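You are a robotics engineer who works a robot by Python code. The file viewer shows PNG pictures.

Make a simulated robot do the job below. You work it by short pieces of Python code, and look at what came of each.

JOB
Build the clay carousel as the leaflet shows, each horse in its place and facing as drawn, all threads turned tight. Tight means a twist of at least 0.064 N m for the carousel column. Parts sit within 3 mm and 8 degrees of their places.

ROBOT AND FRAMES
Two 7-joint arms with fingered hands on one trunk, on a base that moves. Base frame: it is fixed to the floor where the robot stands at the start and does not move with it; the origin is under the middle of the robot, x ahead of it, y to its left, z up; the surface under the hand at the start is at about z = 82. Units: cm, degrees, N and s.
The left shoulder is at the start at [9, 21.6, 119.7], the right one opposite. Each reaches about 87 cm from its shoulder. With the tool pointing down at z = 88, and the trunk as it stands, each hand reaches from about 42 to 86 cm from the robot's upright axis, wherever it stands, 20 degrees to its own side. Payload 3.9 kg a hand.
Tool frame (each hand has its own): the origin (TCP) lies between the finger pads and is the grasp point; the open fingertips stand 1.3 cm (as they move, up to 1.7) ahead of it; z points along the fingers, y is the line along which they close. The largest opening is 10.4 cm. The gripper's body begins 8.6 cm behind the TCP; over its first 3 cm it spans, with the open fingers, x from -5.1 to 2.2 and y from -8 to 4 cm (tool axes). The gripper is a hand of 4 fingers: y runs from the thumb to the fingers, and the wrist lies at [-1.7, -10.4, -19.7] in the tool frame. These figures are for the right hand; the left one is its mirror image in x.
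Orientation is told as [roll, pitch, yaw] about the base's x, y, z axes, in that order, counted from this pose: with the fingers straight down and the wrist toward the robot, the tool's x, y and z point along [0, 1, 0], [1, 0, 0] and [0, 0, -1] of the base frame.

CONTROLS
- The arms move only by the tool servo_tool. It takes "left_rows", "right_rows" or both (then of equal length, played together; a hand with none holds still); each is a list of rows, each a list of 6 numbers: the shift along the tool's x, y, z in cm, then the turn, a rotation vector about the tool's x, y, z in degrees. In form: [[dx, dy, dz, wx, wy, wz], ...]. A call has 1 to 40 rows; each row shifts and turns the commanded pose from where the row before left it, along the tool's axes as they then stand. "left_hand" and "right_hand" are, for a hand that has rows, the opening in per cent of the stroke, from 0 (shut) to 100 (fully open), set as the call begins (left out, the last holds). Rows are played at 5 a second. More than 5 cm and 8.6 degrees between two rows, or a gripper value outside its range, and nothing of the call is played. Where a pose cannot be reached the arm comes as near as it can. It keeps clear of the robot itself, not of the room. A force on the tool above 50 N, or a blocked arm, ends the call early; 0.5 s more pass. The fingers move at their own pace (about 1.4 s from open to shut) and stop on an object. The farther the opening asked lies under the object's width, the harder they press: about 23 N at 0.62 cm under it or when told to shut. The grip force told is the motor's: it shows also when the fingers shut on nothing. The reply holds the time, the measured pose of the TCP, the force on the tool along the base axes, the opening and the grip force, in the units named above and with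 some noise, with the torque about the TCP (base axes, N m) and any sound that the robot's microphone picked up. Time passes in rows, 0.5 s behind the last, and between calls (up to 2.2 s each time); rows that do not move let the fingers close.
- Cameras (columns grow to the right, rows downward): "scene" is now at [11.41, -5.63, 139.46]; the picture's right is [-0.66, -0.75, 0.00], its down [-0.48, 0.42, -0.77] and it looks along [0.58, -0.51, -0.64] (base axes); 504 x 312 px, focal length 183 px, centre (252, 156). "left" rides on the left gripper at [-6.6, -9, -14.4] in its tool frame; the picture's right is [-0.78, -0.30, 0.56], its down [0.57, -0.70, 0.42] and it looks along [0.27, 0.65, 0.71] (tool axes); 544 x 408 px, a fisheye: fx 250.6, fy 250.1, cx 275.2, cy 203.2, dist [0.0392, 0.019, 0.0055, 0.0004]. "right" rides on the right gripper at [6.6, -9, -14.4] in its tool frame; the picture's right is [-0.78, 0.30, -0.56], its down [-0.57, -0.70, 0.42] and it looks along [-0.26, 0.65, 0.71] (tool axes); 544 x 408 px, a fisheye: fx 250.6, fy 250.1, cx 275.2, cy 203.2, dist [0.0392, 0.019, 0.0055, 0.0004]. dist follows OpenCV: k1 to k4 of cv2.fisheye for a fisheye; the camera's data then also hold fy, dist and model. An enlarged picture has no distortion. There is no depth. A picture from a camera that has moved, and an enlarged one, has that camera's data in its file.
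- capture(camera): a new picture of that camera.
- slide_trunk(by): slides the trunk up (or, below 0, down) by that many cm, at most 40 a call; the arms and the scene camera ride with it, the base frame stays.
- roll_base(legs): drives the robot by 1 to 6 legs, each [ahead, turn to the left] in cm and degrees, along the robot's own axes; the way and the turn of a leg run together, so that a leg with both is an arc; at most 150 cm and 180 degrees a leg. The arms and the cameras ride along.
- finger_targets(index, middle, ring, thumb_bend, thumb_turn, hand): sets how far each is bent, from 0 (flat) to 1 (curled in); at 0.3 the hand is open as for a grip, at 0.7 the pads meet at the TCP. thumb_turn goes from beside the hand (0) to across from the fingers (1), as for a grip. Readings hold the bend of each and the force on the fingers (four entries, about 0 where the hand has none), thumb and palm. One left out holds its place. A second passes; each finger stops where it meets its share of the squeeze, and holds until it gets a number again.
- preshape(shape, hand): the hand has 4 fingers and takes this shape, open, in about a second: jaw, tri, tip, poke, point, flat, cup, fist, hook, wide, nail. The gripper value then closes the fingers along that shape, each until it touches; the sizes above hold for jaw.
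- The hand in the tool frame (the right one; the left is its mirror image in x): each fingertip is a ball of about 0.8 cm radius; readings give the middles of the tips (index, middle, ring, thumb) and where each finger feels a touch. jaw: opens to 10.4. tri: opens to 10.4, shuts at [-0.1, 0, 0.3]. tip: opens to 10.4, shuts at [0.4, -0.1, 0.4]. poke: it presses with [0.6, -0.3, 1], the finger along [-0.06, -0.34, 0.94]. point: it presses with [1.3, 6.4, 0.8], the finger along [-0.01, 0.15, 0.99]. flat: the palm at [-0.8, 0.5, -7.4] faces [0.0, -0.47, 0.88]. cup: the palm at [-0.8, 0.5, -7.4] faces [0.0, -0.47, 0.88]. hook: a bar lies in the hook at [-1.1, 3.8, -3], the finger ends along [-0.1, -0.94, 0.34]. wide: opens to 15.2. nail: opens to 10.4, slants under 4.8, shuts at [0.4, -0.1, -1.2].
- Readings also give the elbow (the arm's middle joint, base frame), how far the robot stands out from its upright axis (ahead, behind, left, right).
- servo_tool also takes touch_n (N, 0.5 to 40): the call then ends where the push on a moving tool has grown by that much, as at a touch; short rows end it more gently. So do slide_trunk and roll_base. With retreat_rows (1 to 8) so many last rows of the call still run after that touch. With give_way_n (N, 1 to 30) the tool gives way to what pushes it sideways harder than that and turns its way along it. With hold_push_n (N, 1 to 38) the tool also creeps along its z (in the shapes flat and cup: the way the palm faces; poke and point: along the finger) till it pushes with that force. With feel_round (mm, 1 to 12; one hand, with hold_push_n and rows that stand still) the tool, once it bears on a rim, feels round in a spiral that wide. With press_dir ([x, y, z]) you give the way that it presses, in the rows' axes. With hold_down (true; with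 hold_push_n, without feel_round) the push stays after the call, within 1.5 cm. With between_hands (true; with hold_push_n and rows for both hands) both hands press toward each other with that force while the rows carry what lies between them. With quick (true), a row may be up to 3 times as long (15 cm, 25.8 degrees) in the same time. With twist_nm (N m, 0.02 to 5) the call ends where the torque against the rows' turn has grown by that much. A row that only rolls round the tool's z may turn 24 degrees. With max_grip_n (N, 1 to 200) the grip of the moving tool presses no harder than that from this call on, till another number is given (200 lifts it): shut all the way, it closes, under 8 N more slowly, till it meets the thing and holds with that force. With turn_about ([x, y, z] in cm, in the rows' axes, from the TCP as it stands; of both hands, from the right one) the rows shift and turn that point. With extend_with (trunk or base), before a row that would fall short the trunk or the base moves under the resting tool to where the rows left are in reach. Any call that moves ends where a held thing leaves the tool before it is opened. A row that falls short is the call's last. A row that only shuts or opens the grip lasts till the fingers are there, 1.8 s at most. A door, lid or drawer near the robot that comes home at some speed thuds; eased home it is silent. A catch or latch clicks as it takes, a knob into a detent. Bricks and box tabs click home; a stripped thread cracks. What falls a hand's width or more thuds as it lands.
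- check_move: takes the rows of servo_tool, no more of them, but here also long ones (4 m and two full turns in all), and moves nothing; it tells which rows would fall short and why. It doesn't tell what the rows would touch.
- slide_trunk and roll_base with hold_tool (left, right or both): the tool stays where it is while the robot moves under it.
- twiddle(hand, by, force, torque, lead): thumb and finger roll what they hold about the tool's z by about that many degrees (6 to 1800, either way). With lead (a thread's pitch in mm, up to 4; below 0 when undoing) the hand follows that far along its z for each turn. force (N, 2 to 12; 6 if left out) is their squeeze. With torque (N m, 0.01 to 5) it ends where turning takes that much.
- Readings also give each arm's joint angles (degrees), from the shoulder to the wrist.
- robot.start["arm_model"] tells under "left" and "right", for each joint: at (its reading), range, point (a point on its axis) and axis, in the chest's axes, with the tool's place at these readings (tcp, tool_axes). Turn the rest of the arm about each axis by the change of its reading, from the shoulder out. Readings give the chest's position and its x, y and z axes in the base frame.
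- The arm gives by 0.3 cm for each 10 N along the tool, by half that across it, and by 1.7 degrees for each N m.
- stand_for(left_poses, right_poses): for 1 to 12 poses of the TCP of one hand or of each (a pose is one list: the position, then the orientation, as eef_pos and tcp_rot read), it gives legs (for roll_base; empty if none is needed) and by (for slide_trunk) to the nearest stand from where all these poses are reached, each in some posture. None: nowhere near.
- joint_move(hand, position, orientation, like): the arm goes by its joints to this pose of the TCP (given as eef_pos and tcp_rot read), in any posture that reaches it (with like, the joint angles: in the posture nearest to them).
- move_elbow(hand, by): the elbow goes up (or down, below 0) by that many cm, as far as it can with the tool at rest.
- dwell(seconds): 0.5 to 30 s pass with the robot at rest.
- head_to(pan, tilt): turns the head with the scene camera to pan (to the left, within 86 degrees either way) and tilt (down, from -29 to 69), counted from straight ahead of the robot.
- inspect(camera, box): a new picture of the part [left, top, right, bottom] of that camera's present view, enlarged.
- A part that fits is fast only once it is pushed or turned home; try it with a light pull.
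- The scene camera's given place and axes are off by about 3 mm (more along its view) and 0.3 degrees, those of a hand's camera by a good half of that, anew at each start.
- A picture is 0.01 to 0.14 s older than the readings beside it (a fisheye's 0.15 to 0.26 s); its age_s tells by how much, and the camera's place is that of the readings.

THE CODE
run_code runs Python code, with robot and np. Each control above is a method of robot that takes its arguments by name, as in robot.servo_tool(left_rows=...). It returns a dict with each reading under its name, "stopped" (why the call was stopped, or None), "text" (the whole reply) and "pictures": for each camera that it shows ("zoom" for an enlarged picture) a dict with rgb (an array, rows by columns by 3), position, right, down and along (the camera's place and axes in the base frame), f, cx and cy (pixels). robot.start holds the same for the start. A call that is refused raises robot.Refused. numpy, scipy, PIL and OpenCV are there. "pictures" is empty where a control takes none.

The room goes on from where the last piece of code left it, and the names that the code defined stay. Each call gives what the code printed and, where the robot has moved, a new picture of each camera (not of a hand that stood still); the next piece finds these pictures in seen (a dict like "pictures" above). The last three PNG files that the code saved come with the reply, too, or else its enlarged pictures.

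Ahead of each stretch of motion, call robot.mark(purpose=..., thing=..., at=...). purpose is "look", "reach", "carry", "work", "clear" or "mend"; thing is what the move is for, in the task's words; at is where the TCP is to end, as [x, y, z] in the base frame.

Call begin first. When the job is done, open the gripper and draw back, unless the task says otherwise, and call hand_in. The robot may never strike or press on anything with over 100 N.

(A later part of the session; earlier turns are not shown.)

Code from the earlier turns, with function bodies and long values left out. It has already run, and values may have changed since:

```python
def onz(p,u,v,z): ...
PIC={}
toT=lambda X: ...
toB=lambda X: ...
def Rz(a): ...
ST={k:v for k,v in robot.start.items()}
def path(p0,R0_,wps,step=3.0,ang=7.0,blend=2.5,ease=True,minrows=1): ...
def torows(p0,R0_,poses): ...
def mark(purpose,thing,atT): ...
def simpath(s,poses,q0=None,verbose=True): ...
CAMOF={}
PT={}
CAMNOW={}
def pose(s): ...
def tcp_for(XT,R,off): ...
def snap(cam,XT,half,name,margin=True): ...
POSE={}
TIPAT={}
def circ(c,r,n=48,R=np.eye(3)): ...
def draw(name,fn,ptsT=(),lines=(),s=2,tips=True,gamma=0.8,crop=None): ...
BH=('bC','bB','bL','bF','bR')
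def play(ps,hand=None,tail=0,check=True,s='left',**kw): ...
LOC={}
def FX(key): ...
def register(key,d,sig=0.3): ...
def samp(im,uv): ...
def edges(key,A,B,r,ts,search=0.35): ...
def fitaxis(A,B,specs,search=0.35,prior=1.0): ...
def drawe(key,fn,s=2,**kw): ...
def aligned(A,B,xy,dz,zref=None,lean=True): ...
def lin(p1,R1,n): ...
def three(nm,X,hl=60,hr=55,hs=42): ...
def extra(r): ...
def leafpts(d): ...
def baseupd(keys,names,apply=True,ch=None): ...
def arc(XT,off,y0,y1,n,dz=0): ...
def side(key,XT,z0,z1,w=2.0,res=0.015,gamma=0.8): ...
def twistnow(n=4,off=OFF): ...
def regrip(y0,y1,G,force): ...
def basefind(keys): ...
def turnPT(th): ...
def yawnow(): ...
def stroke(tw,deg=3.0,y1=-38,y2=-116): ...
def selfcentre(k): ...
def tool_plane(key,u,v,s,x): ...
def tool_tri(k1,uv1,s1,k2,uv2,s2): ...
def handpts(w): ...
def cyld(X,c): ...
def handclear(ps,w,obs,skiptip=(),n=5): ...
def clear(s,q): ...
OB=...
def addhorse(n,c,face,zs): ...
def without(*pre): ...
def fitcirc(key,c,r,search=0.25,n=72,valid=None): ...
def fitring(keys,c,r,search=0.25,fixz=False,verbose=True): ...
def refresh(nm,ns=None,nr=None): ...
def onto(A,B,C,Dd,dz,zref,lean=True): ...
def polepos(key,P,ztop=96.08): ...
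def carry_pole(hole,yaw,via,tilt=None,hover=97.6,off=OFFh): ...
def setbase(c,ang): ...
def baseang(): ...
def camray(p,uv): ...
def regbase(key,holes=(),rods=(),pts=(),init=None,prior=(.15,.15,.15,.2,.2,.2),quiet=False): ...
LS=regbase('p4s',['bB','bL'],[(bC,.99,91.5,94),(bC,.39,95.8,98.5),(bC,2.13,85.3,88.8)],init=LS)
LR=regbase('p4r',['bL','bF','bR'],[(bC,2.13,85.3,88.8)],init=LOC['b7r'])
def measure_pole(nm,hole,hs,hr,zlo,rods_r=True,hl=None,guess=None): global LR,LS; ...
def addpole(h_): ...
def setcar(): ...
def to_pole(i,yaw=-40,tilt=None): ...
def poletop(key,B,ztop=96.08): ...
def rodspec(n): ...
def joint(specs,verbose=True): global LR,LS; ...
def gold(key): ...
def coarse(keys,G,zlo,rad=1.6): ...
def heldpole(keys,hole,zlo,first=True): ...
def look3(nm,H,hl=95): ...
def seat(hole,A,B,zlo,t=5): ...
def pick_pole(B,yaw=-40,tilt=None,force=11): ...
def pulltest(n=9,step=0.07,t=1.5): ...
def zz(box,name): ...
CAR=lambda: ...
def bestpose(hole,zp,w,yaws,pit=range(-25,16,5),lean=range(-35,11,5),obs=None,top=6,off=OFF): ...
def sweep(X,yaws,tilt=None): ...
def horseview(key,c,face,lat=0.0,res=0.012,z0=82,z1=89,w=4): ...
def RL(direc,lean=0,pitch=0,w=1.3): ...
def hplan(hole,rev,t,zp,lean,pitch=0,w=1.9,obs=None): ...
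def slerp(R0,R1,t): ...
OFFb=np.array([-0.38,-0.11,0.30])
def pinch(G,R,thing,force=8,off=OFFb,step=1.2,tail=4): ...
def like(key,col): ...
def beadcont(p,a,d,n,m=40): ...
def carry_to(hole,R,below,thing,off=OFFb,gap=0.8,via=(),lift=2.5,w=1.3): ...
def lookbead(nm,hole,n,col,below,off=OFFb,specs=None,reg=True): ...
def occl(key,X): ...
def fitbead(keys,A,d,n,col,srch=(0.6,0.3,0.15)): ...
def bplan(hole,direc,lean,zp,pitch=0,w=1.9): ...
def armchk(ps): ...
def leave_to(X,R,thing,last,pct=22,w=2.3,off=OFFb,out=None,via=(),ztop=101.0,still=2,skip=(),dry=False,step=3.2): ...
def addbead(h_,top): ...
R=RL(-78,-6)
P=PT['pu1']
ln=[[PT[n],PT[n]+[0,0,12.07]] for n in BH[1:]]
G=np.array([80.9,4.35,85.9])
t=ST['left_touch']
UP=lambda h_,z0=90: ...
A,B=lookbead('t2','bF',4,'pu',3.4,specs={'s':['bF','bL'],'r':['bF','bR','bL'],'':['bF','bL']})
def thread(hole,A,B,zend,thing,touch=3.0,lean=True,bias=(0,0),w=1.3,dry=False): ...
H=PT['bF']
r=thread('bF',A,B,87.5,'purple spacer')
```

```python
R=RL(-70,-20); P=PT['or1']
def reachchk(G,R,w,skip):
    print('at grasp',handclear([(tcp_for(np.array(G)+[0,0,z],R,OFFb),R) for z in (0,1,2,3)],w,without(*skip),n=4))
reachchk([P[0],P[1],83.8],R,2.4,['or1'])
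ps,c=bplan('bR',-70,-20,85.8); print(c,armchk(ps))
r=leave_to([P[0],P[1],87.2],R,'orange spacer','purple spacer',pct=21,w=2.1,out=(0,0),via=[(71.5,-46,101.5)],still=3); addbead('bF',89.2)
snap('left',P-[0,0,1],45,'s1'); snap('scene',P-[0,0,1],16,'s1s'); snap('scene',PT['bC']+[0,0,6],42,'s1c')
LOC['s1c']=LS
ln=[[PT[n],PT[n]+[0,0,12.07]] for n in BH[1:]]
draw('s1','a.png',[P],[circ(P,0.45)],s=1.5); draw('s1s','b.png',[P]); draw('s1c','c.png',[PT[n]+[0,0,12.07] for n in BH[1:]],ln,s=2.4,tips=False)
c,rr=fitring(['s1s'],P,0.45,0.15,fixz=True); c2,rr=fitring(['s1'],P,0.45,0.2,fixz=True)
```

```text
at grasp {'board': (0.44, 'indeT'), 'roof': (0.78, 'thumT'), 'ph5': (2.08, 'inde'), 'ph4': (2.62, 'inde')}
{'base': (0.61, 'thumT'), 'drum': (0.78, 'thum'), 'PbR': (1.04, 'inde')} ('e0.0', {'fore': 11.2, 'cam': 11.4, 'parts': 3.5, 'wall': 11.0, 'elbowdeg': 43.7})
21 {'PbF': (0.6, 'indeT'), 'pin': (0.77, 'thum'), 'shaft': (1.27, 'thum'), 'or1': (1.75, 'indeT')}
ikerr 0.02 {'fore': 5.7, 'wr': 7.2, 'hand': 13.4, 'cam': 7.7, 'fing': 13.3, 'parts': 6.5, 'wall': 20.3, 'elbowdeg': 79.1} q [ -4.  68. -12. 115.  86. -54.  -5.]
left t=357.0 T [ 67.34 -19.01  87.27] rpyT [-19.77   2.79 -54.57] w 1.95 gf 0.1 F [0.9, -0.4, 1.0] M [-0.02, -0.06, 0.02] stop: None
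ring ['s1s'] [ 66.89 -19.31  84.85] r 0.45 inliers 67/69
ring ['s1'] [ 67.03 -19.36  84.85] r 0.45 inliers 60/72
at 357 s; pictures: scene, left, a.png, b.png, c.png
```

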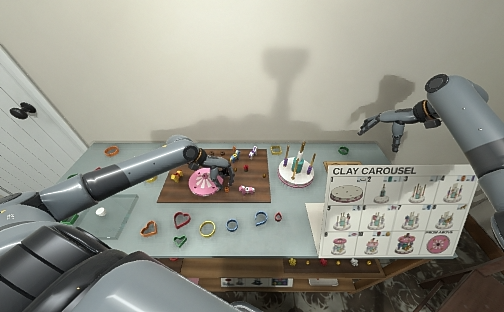

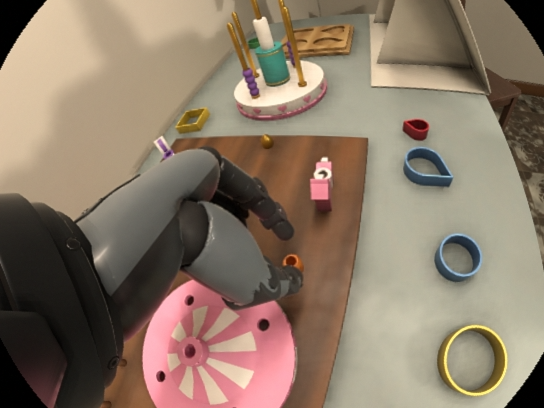

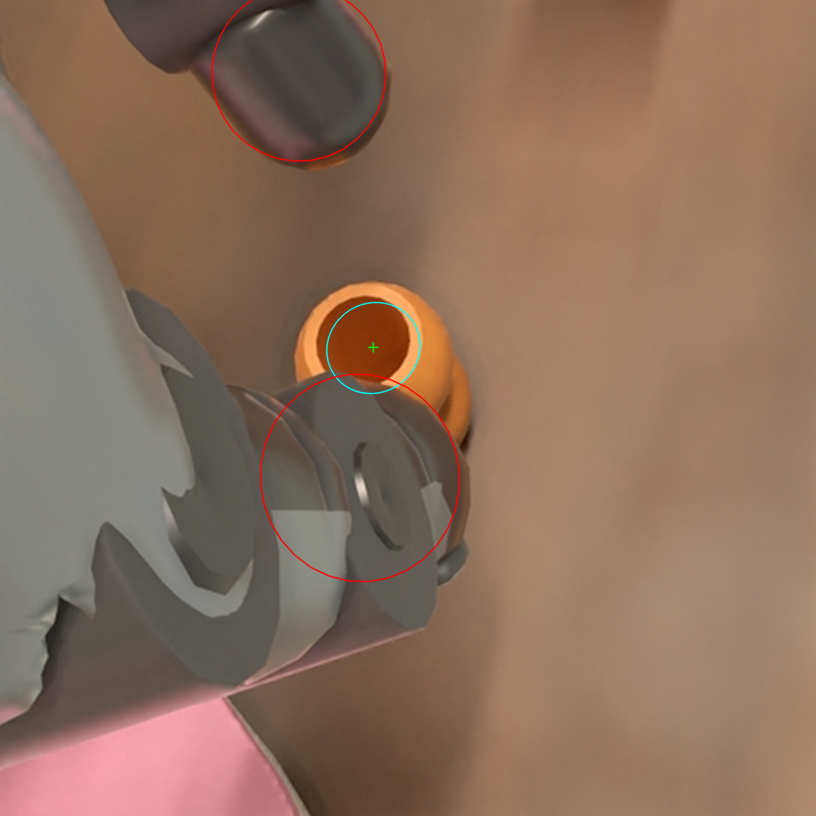

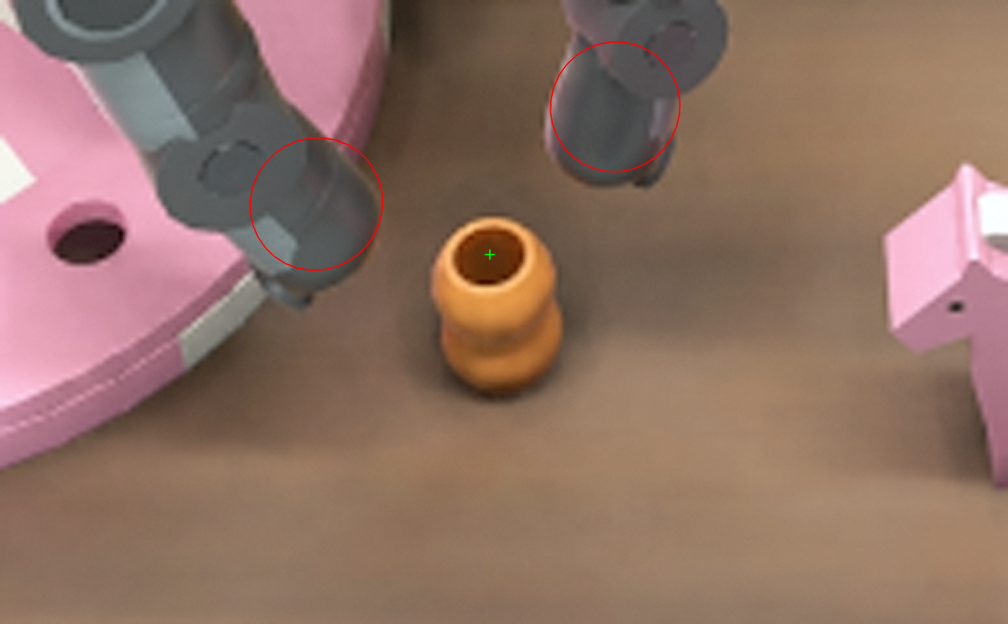

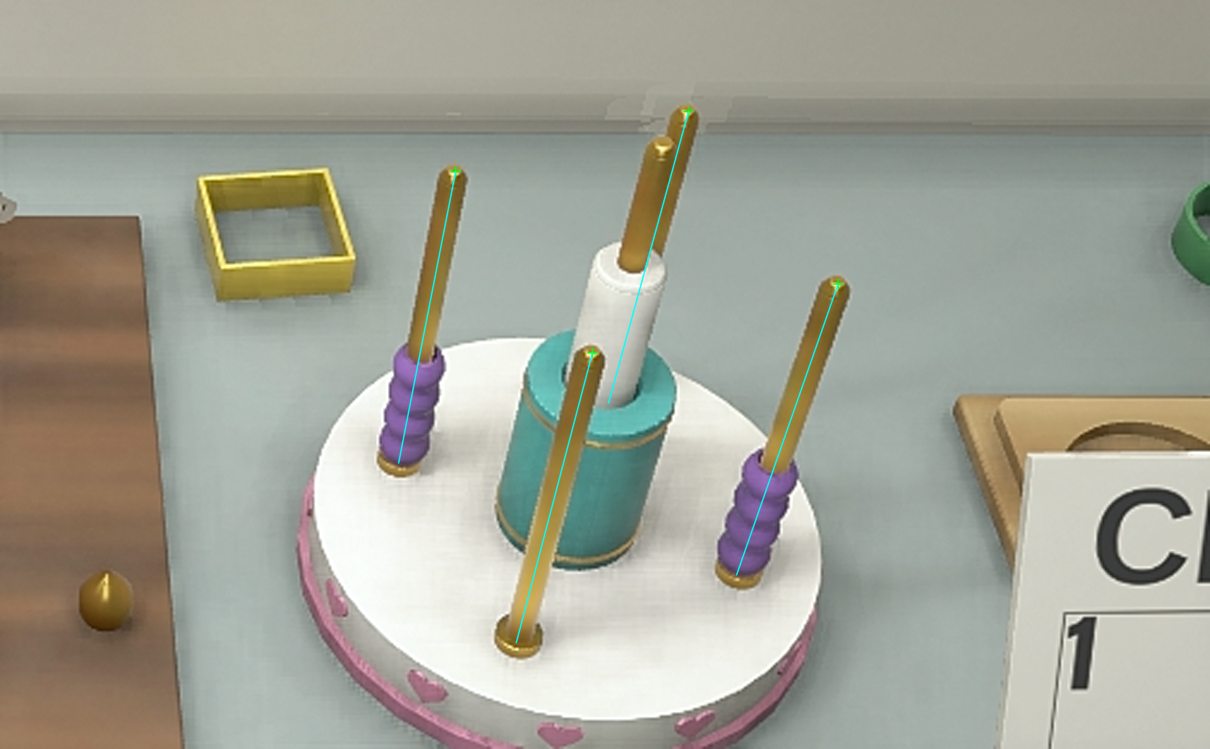

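```python
def pinch(G,R,thing,force=8,off=OFFb,step=1.2,tail=4,pct=None):
    o,Rn=pose('left'); mark('reach',thing,toT(tcp_for(G,R,off)))
    play(path(o,Rn,[(tcp_for(G,R,off),R)],step=step),tail=2,hand=pct)
    o,Rn=pose('left'); e=toT(o+Rn@off)-G; print('pinch err',e)
    r=play(lin(o-toB(e*0.7),Rn,1),hand=0,tail=tail,max_grip_n=force); print(ST['left_fingertips'],ST['left_finger forces'],ST['left_touch'])
    return r
G=np.array([67.0,-19.35,83.85])
r=pinch(G,R,'orange spacer',pct=26); t=ST['left_touch']; assert t[0] and t[3] and 0.6<ST['left_grip_width']<1.5
OB.pop('or1')
r=carry_to('bR',R,1.2,'orange spacer',via=[(76,-33,99),(83,-43,100.3)],gap=0.6); assert not r['stopped']
A,B=lookbead('t3','bR',2,'or',1.2,specs={'s':[UP('bF'),'bL'],'r':[UP('bF'),'bR','bL'],'':[UP('bF'),'bL','pin']})
```

```text
left t=358.5 T [ 67.46 -19.34  84.06] rpyT [-20.08   3.27 -54.25] w 2.48 gf 0.0 F [-0.6, 0.5, 4.0] M [0.02, 0.0, -0.02] stop: None
pinch err [ 0.02 -0.16  0.07]
left t=360.0 T [ 67.42 -19.2   84.02] rpyT [-20.     3.63 -54.05] w 0.66 gf 7.9 F [-0.6, 1.5, 6.5] M [0.14, 0.03, 0.02] stop: None
[[-0.65, 0.71, 0.43], [1.11, -0.23, -5.18], [3.01, -0.73, -5.91], [-0.03, -1.6, 0.31]] [7.0, 0.0, 0.0, 0.0, 12.9, 0.1] [[-0.63, 0.33, 0.42], None, None, [0.19, -1.5, 0.67]]
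21 load [(0.4, 'PbR'), (3.2, 'board'), (3.2, 'roof'), (3.7, 'PbB')] hand {'PbR': (1.17, 'thumT'), 'ph5': (2.28, 'inde'), 'pin': (2.66, 'thum')}
ikerr 0.02 {'fore': 16.0, 'wr': 19.0, 'hand': 23.1, 'cam': 17.9, 'fing': 21.8, 'parts': 10.1, 'wall': 9.9, 'elbowdeg': 60.8} q [ 62.  29. -40.  61.  75. -64.   6.]
left t=364.7 T [ 81.74 -50.71  98.12] rpyT [-20.19   2.96 -54.71] w 0.65 gf 3.4 F [0.6, 0.3, 0.4] M [0.02, -0.03, 0.03] stop: None
[4.5, 0.0, 0.0, 0.0, 4.5, 0.0]
  t3s [ 0.   -0.01  0.02 -0.   -0.01  0.01] px [] rods 20 mad 0.005
  t3r [-0.54 -0.06 -0.2  -0.07  0.71 -0.01] px [] rods 33 mad 0.005
  t3 [-0.05  0.04 -0.02 -0.14  0.02  0.1 ] px [] rods 23 mad 0.006
base [ 76.83 -48.45] angle 65.23
bead foot [ 81.39 -50.63  96.83] lean [-5.7   4.23] n [27 23 24] mad [0.013, 0.014, 0.016] dr [-0.    0.    0.02] dz [-0.    0.04 -0.17]
foot - pole top [-0.16 -0.    0.43]
at 365 s; pictures: scene, left, a.png
```

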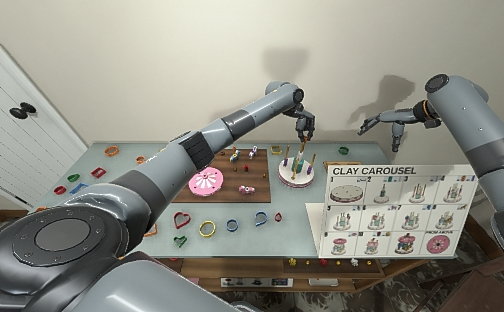

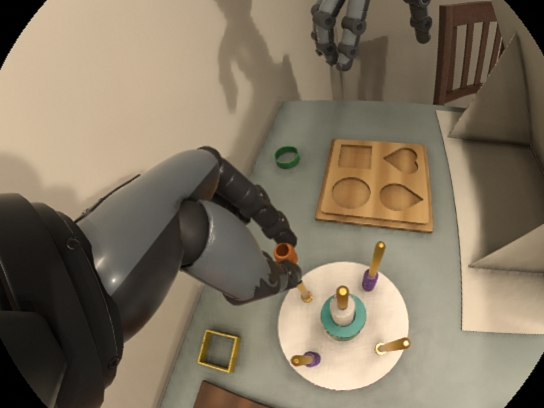

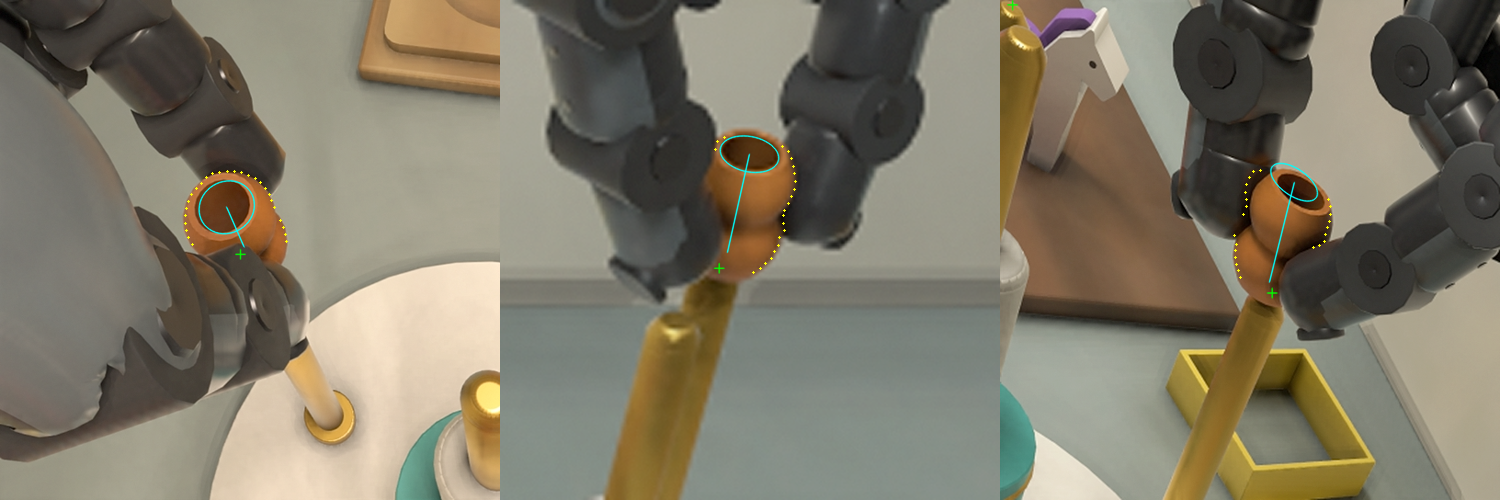

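```python
B2=A+(B-A)*[0.8,0.8,1]
ps=thread('bR',A,B2,84.75,'',dry=True)
p,Rr=pose('left'); print(robot.check_move(left_rows=torows(p,Rr,ps))['text'])
```

```text
29 {'PbR': (0.6, 'thum'), 'base': (0.62, 'indeT'), 'drum': (1.01, 'thum'), 'shaft': (2.14, 'thum')}
ikerr 0.33 {'fore': 12.2, 'wr': 19.3, 'hand': 23.4, 'cam': 18.3, 'fing': 22.1, 'parts': 3.9, 'wall': 9.5, 'elbowdeg': 20.7} q [ 69.  15. -52.  25.  91. -56. -14.]
left hand would fall short: row 28 (row 28: the arm is stretched; short by 0.4 cm and 0.0 degrees; the last pose is in reach with the trunk moved by -5.0 cm; with extend_with the robot looks for a place from which the rows are in reach)
left fingertips at the last pose, as now bent (base frame): [[52.4, -81.6, 86.1], [56.2, -80.4, 90.9], [58.1, -79.8, 90.9], [52.8, -79.0, 86.2]]
at 365 s; pictures: scene
```

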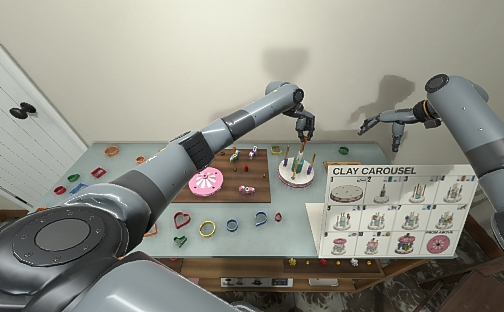

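```python
def thread(hole,A,B,zend,thing,touch=3.0,lean=True,bias=(0,0),w=1.3,dry=False,dyaw=0,n0=2,skip=()):
    H=PT[hole]+[bias[0],bias[1],0]; gap=A[2]-96.4; g=min(gap,0.5); p1,R1=aligned(A,B,H,-(gap-g),None,lean); z0=pose('left')[0][2]
    Q=Rz(dyaw); p1=toB(H)+Q@(p1-toB(H)); R1=Q@R1
    tot=96.4+g-zend; zs=[0.25,0.55,0.9,1.3]; n=int(np.ceil((tot-1.3-0.6)/0.5)); zs+=list(np.linspace(1.3,tot-0.6,n+1)[1:])+[tot-0.3,tot]
    ps=lin(p1,R1,n0)+[(p1-[0,0,z],R1) for z in zs]
    print(len(ps),handclear(ps,w,without('B'+hole,*skip),skiptip=('P'+hole,),n=4)); simpath('left',ps)
    if dry: return ps
    mark('carry',thing,toT(ps[-1][0]))
    r=play(ps,touch_n=touch); print('foot now at z %.2f'%(A[2]-(z0-pose('left')[0][2])),ST['left_finger forces']); return r
H=PT['bR']
r=thread('bR',A,B2,85.4,'orange spacer',dyaw=6,n0=4)
three('u1',H+[0,0,5],110,55,36); LOC['u1s']=LS; LOC['u1r']=LR
draw('u1s','a.png',[H],tips=False,s=2.4); draw('u1r','b.png',[H],tips=False,s=1.6); draw('u1','c.png',[H],tips=False,s=1.6)
```

```text
30 {'PbR': (0.6, 'thum'), 'drum': (0.77, 'thum'), 'base': (1.27, 'indeT'), 'shaft': (1.9, 'thum')}
ikerr 0.01 {'fore': 13.2, 'wr': 17.8, 'hand': 23.0, 'cam': 17.8, 'fing': 21.8, 'parts': 3.7, 'wall': 10.7, 'elbowdeg': 40.0} q [ 61.  18. -43.  40.  74. -57.   1.]
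left t=371.2 T [ 82.22 -50.64  86.74] rpyT [-21.79   8.   -49.09] w 0.54 gf 4.7 F [-0.7, -1.1, 1.6] M [-0.01, -0.04, -0.02] stop: None
foot now at z 85.44 [5.3, 0.0, 0.0, 0.0, 4.3, 0.1]
at 371 s; pictures: scene, left, a.png, b.png, c.png
```

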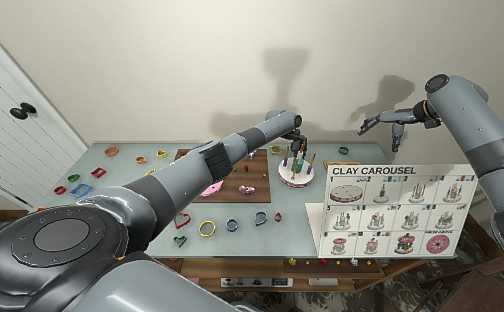

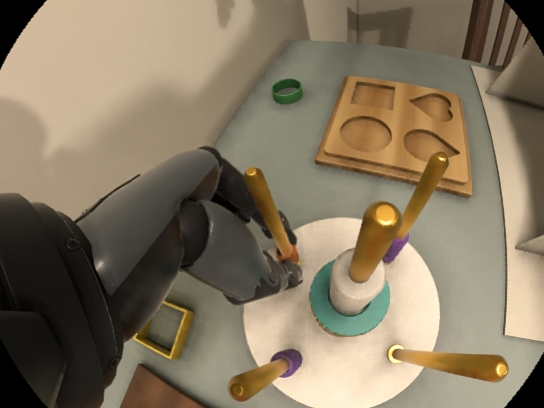

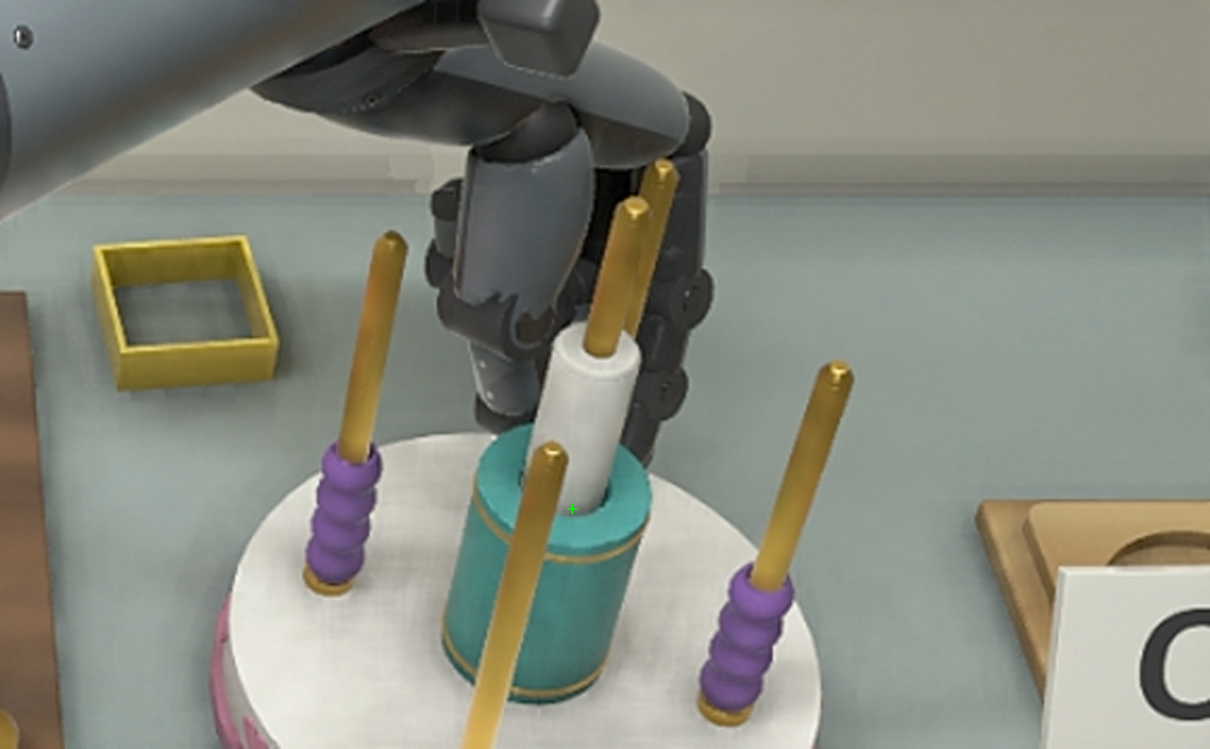

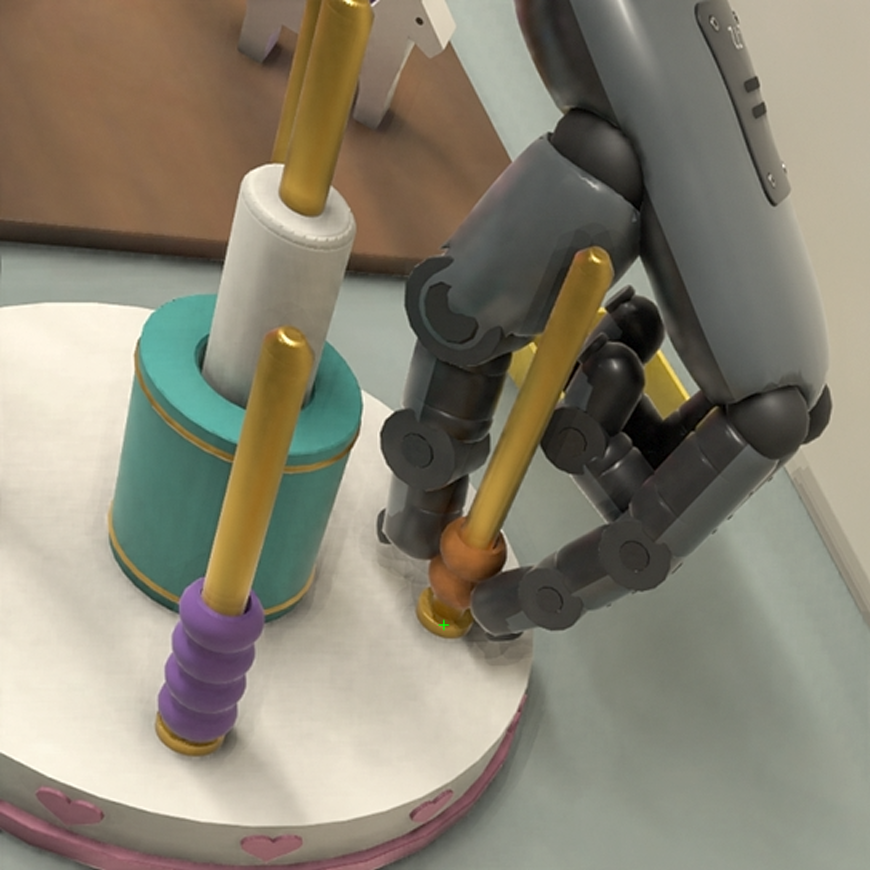

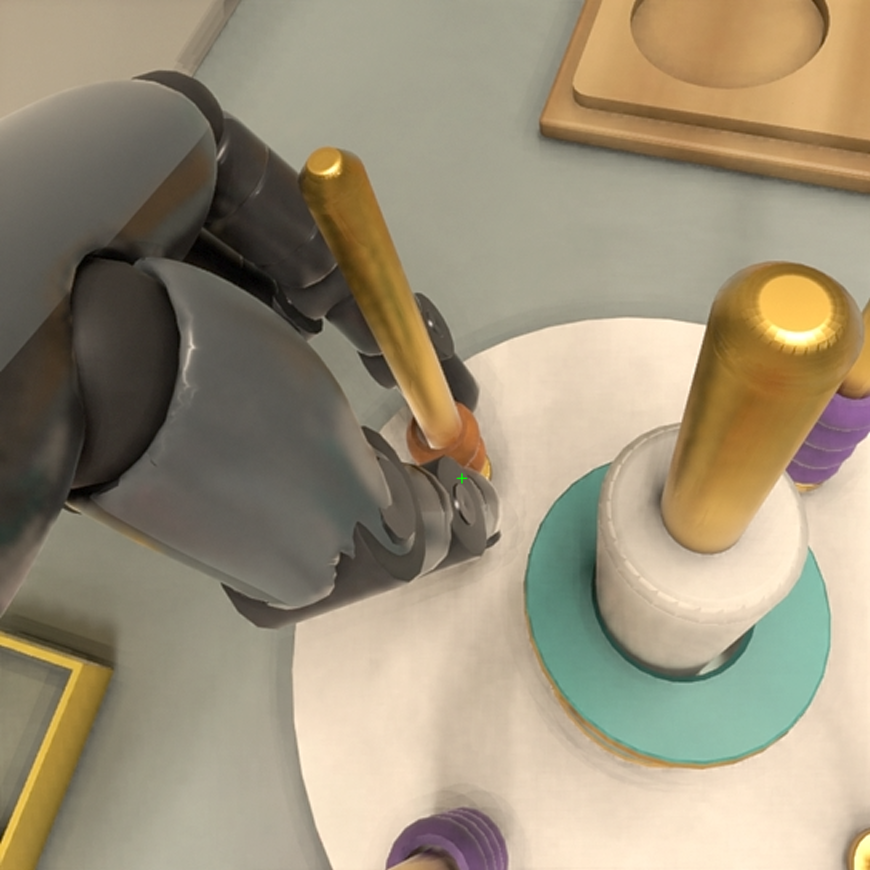

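```python
for i,v in enumerate((4.4,-0.4,-5.2,-10,-15.05)): OB['st%d'%i]=(88,v,82,84.1,1.05)
for i,v in enumerate((4.35,-0.4,-5.2,-10)): OB['peg%d'%i]=(80.95,v,82,83.7,.35)
R=RL(3,-30); P=PT['or2']
reachchk([P[0],P[1],84.35],R,2.5,['or2'])
ps,c=bplan('bL',3,-30,86.8); print(c,armchk(ps))
ps=leave_to([P[0],P[1],87.4],R,'orange spacer','orange spacer',pct=22,w=2.1,out=(0.12,0.05),via=[(87,-40,101)],still=3,dry=True)
```

```text
at grasp {'board': (0.97, 'indeT'), 'st4': (1.42, 'ring'), 'bh3': (1.53, 'thum'), 'bh4': (1.6, 'thum')}
{'drum': (0.69, 'inde'), 'PbL': (1.06, 'inde'), 'base': (1.62, 'indeT')} ('e0.0', {'fore': 2.8, 'cam': 5.7, 'parts': 9.5, 'wall': 11.6, 'elbowdeg': 63.2})
22 {'PbR': (0.32, 'thumT'), 'drum': (0.97, 'thum'), 'bh4': (1.87, 'thum'), 'or2': (1.95, 'indeT')}
ikerr 0.01 {'fore': 13.3, 'wr': 18.3, 'hand': 24.4, 'cam': 18.7, 'fing': 23.2, 'parts': 3.9, 'wall': 8.9, 'elbowdeg': 39.5} q [ 22.  52. -27.  84.  36. -48.  79.]
at 371 s; pictures: none, as the robot has not moved
```

```python
R=RL(2,-33)
r=leave_to([P[0],P[1],87.4],R,'orange spacer','orange spacer',pct=24,w=2.3,out=(0.1,0.0),via=[(87,-40,101)],still=3); addbead('bR',87)
snap('left',P-[0,0,1],45,'s1'); snap('scene',P-[0,0,1],16,'s1s'); snap('right',PT['bC']+[0,0,4],50,'s1c')
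LOC['s1c']=LR
ln=[[PT[n],PT[n]+[0,0,12.07]] for n in BH[1:]]
draw('s1','a.png',[P],[circ(P,0.45)],s=1.5); draw('s1s','b.png',[P]); draw('s1c','c.png',[PT[n]+[0,0,12.07] for n in BH[1:]],ln,s=1.6,tips=False)
c,rr=fitring(['s1s'],P,0.45,0.15,fixz=True); c2,rr=fitring(['s1'],P,0.45,0.2,fixz=True)
```

```text
22 {'PbR': (0.24, 'thumT'), 'drum': (0.9, 'thum'), 'bh4': (1.9, 'thum'), 'or2': (1.97, 'indeT')}
ikerr 0.01 {'fore': 13.3, 'wr': 18.3, 'hand': 24.3, 'cam': 18.6, 'fing': 22.9, 'parts': 3.9, 'wall': 9.2, 'elbowdeg': 39.5} q [ 21.  51. -26.  84.  39. -46.  77.]
left t=376.8 T [ 90.72 -19.69  87.54] rpyT [-32.13   6.62  16.45] w 2.67 gf 0.1 F [1.1, -0.3, 0.4] M [0.01, 0.0, -0.02] stop: None
ring ['s1s'] [ 91.   -20.55  84.82] r 0.50 inliers 23/57
ring ['s1'] [ 90.88 -20.63  84.82] r 0.38 inliers 32/58
at 377 s; pictures: scene, left, a.png, b.png, c.png
```

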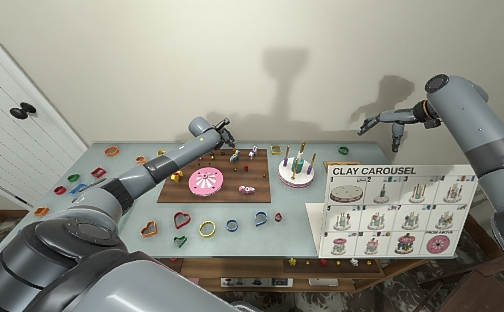

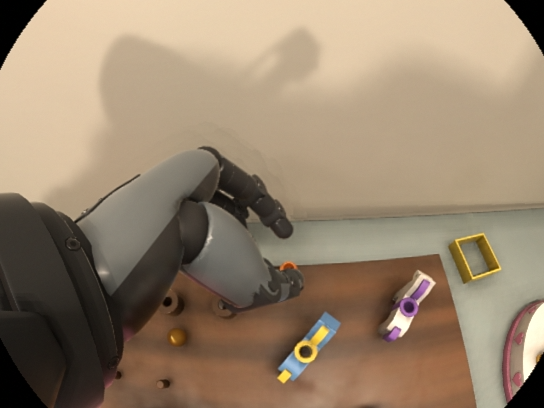

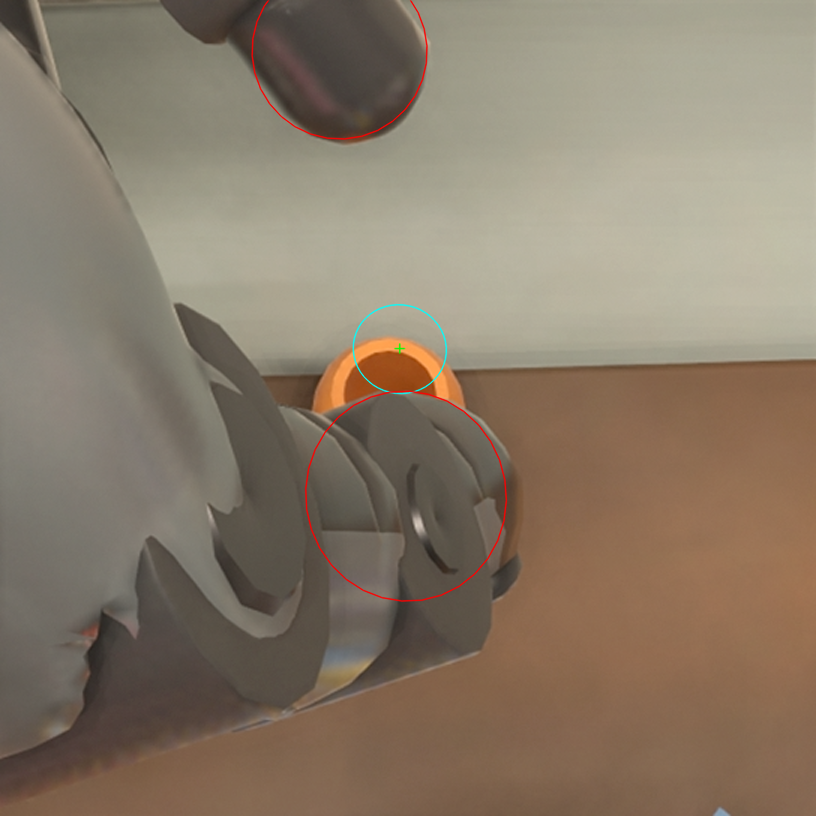

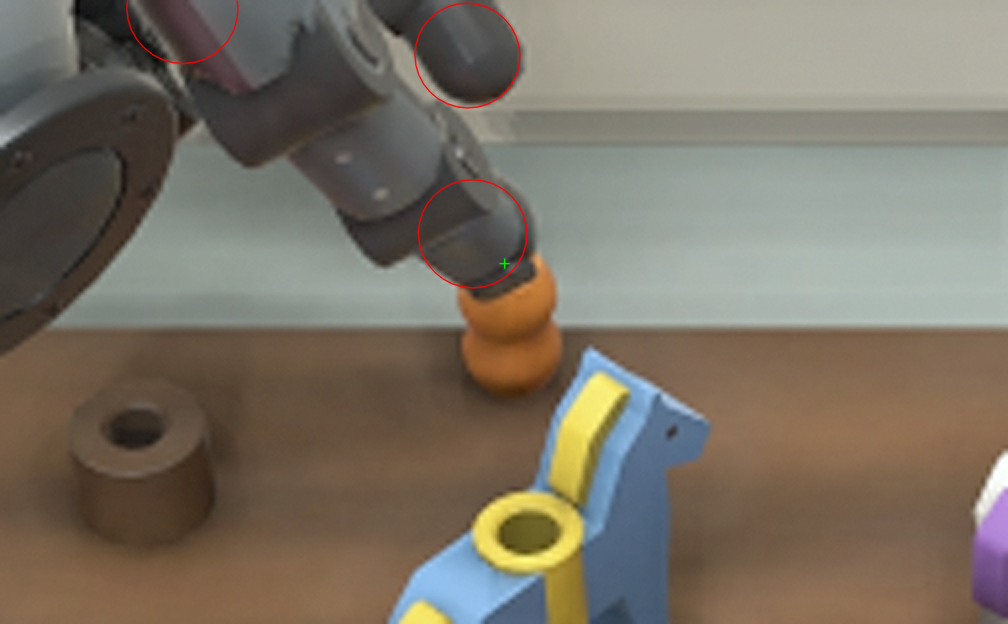

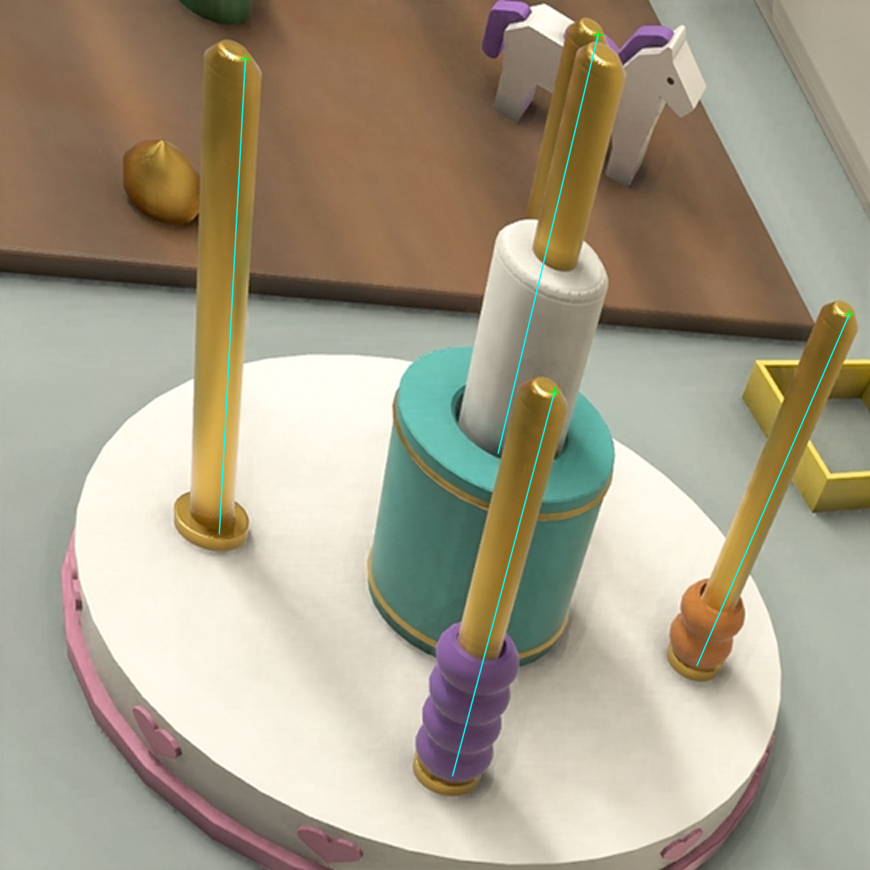

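```python
X=onz(FX('s1'),389/1.5,396/1.5,84.82); print(toT(X))
snap('right',P-[0,0,1],14,'s1r'); LOC['s1r']=LR
c2,rr=fitring(['s1'],toT(X),0.45,0.12,fixz=True)
A,B=fitbead(['s1','s1s','s1r'],c2-[0,0,2.24],[0,0,1],2,'or',srch=(0.3,0.15))
```

```text
[ 90.5  -20.43  84.82]
ring ['s1'] [ 90.45 -20.43  84.82] r 0.49 inliers 43/66
bead foot [ 90.74 -20.6   81.83] lean [1.35 2.62] n [17 32 36] mad [0.021, 0.015, 0.009] dr [0.02 0.01 0.  ] dz [-0.01  0.82  0.97]
at 377 s; pictures: a.png
```

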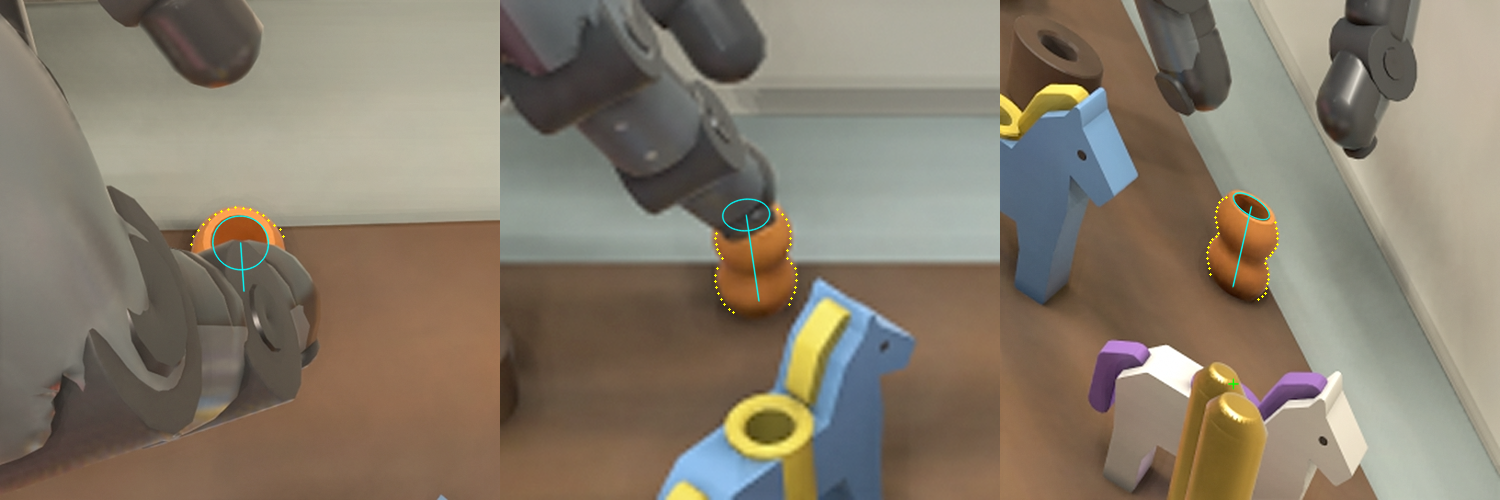

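```python
snap('left',np.array([88,-23,83]),110,'s1w'); snap('scene',np.array([88,-23,83]),24,'s1ws')
edge=[np.linspace(PT['corBL'],PT['corBR'],30)]
pts=[PT['bh'],PT['wh'],PT['or2'],PT['corBR'],np.array([88.03,-15.06,84.05])]
draw('s1w','a.png',pts,edge+[circ(PT['bh'],.75),circ(PT['wh'],.75)],s=2); draw('s1ws','b.png',pts,edge+[circ(PT['bh'],.75),circ(PT['wh'],.75)],s=2.4)
r=robot.capture(camera='left'); c=r['pictures']['left']; print(c['position'],CAMNOW['left']['position'],c['along'],CAMNOW['left']['along']); print(ST['left_joint angles'])
```

```text
[ 67.15 -53.08 104.18] [ 67.15 -53.08 104.18] [ 0.53 -0.24 -0.82] [ 0.53 -0.24 -0.82]
[21.0, 52.0, -25.9, 84.1, 39.4, -46.0, 76.9]
at 377 s; pictures: a.png, b.png
```

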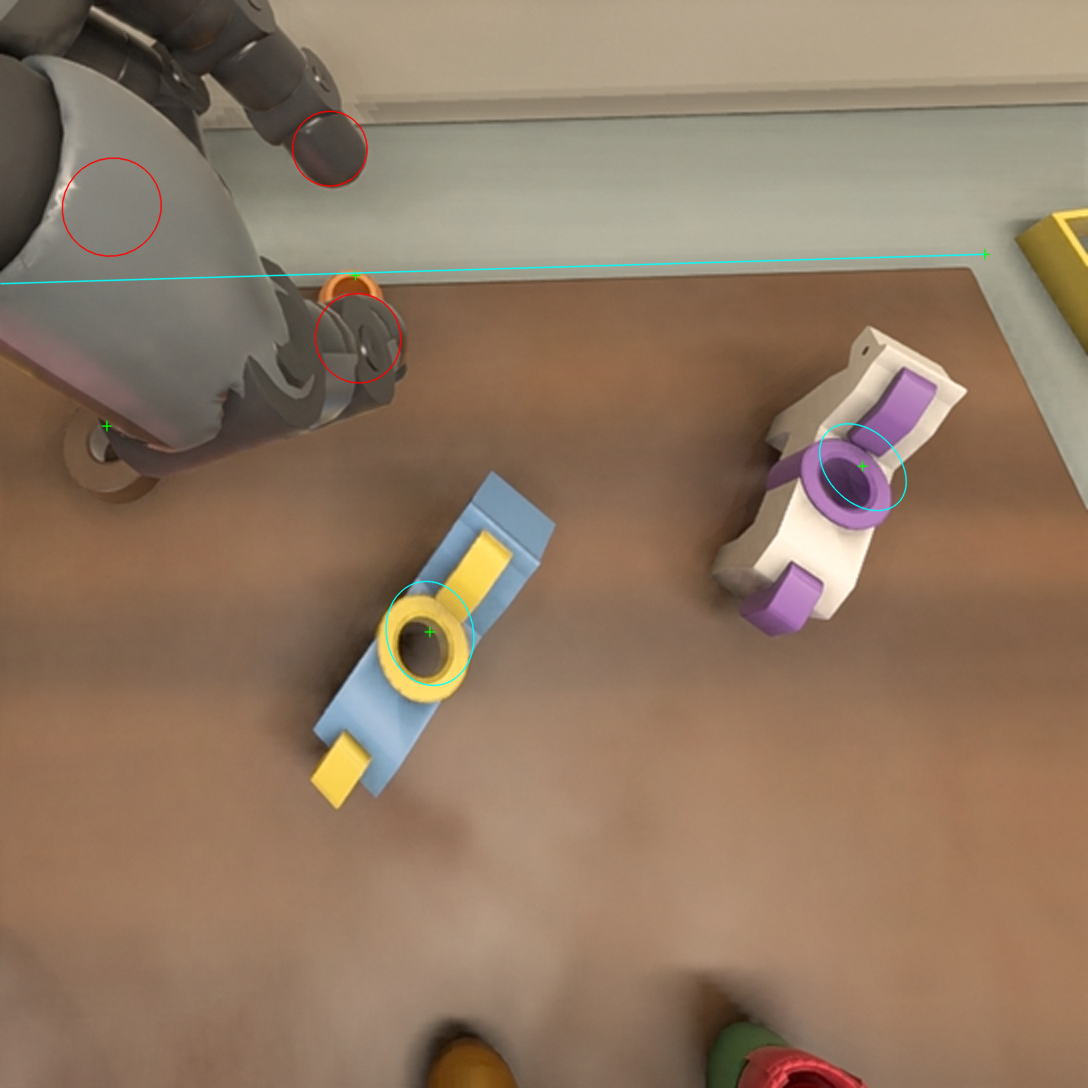

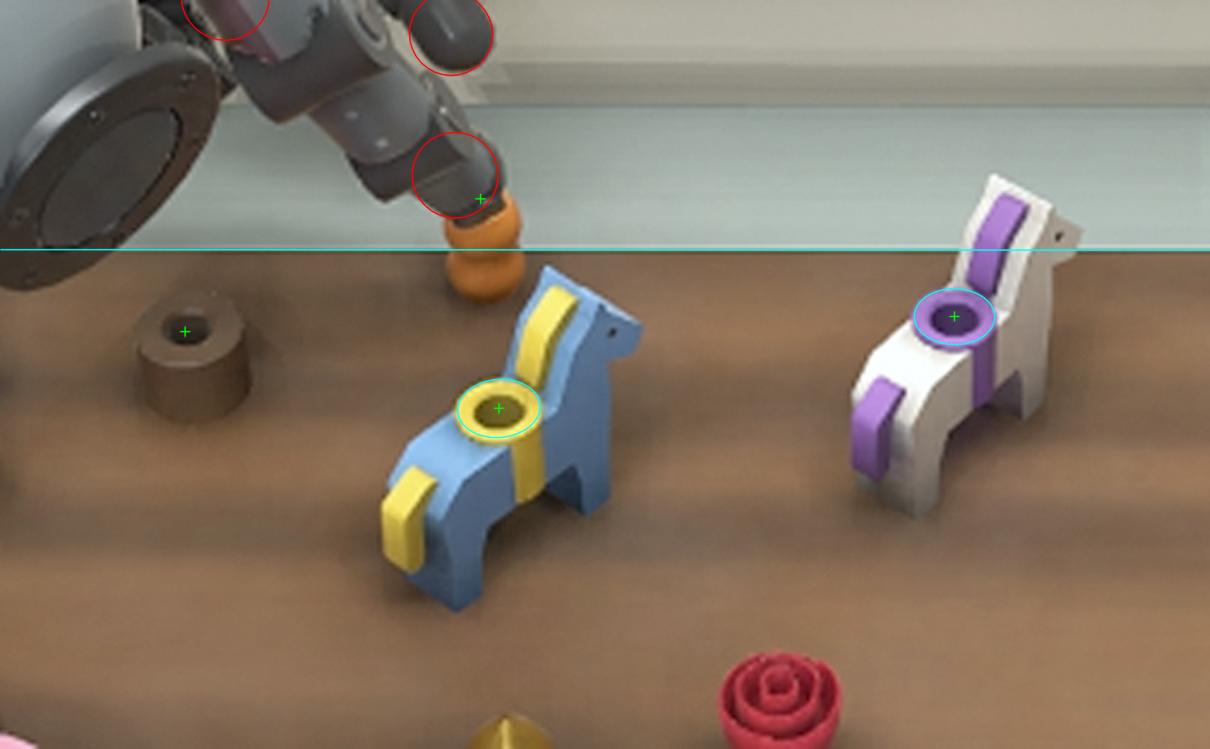

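```python
for d_ in (PIC,CAMOF,POSE,TIPAT): d_['hw']=d_['s1w']; d_['hws']=d_['s1ws']
G=np.array([90.52,-20.45,84.3])
r=pinch(G,R,'orange spacer'); t=ST['left_touch']; assert t[0] and t[3] and 0.5<ST['left_grip_width']<1.6
OB.pop('or2')
r=carry_to('bL',R,1.7,'orange spacer',via=[(78,-33,99)],gap=0.7); assert not r['stopped']
A,B=lookbead('t4','bL',2,'or',1.7,specs={'s':[UP('bF'),'bL','pin'],'r':[UP('bF'),UP('bR',88),'bL','pin'],'':[UP('bF'),'bL','pin']})
```

```text
left t=378.5 T [ 90.52 -20.27  84.47] rpyT [-32.5    6.82  16.72] w 2.67 gf 0.0 F [-0.4, 0.2, -0.4] M [0.03, -0.01, 0.03] stop: None
pinch err [ 0.03 -0.31  0.14]
left t=379.9 T [ 90.56 -19.85  84.27] rpyT [-32.42   6.77  16.82] w 0.0 gf 2.5 F [-0.1, 0.4, 0.6] M [-0.02, -0.04, 0.02] stop: None
[[-0.65, 0.41, 0.49], [1.17, -0.24, -4.62], [2.93, -0.72, -5.35], [0.04, -0.76, 0.35]] [0.0, 0.0, 0.1, 0.1, 0.0, 0.0] [[-0.63, 0.49, 0.41], None, None, [-0.35, -1.0, 0.45]]
Traceback (most recent call last):
  File "code124", line 3, in <module>
    r=pinch(G,R,'orange spacer'); t=ST['left_touch']; assert t[0] and t[3] and 0.5<ST['left_grip_width']<1.6
                                                             ^^^^^^^^^^^^^^^^^^^^^^^^^^^^^^^^^^^^^^^^^^^^^^^
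AssertionError
at 380 s; pictures: scene, left
```

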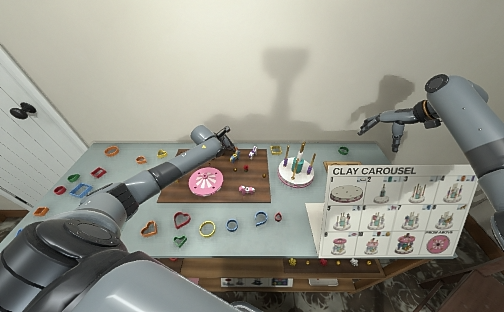

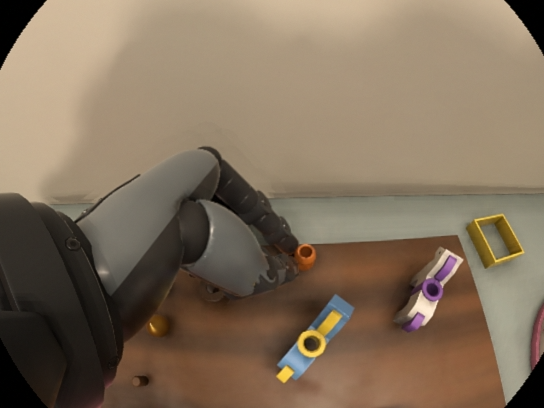

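```python
three('s3',np.array([90.5,-21.3,83.8]),45,14,14); LOC['s3r']=LR
draw('s3','a.png',[G,np.array([90.5,-20.45,84.82])],s=1.6); draw('s3s','b.png',[G]); draw('s3r','c.png',[G],s=1.6)
```

```text
at 380 s; pictures: a.png, b.png, c.png
```

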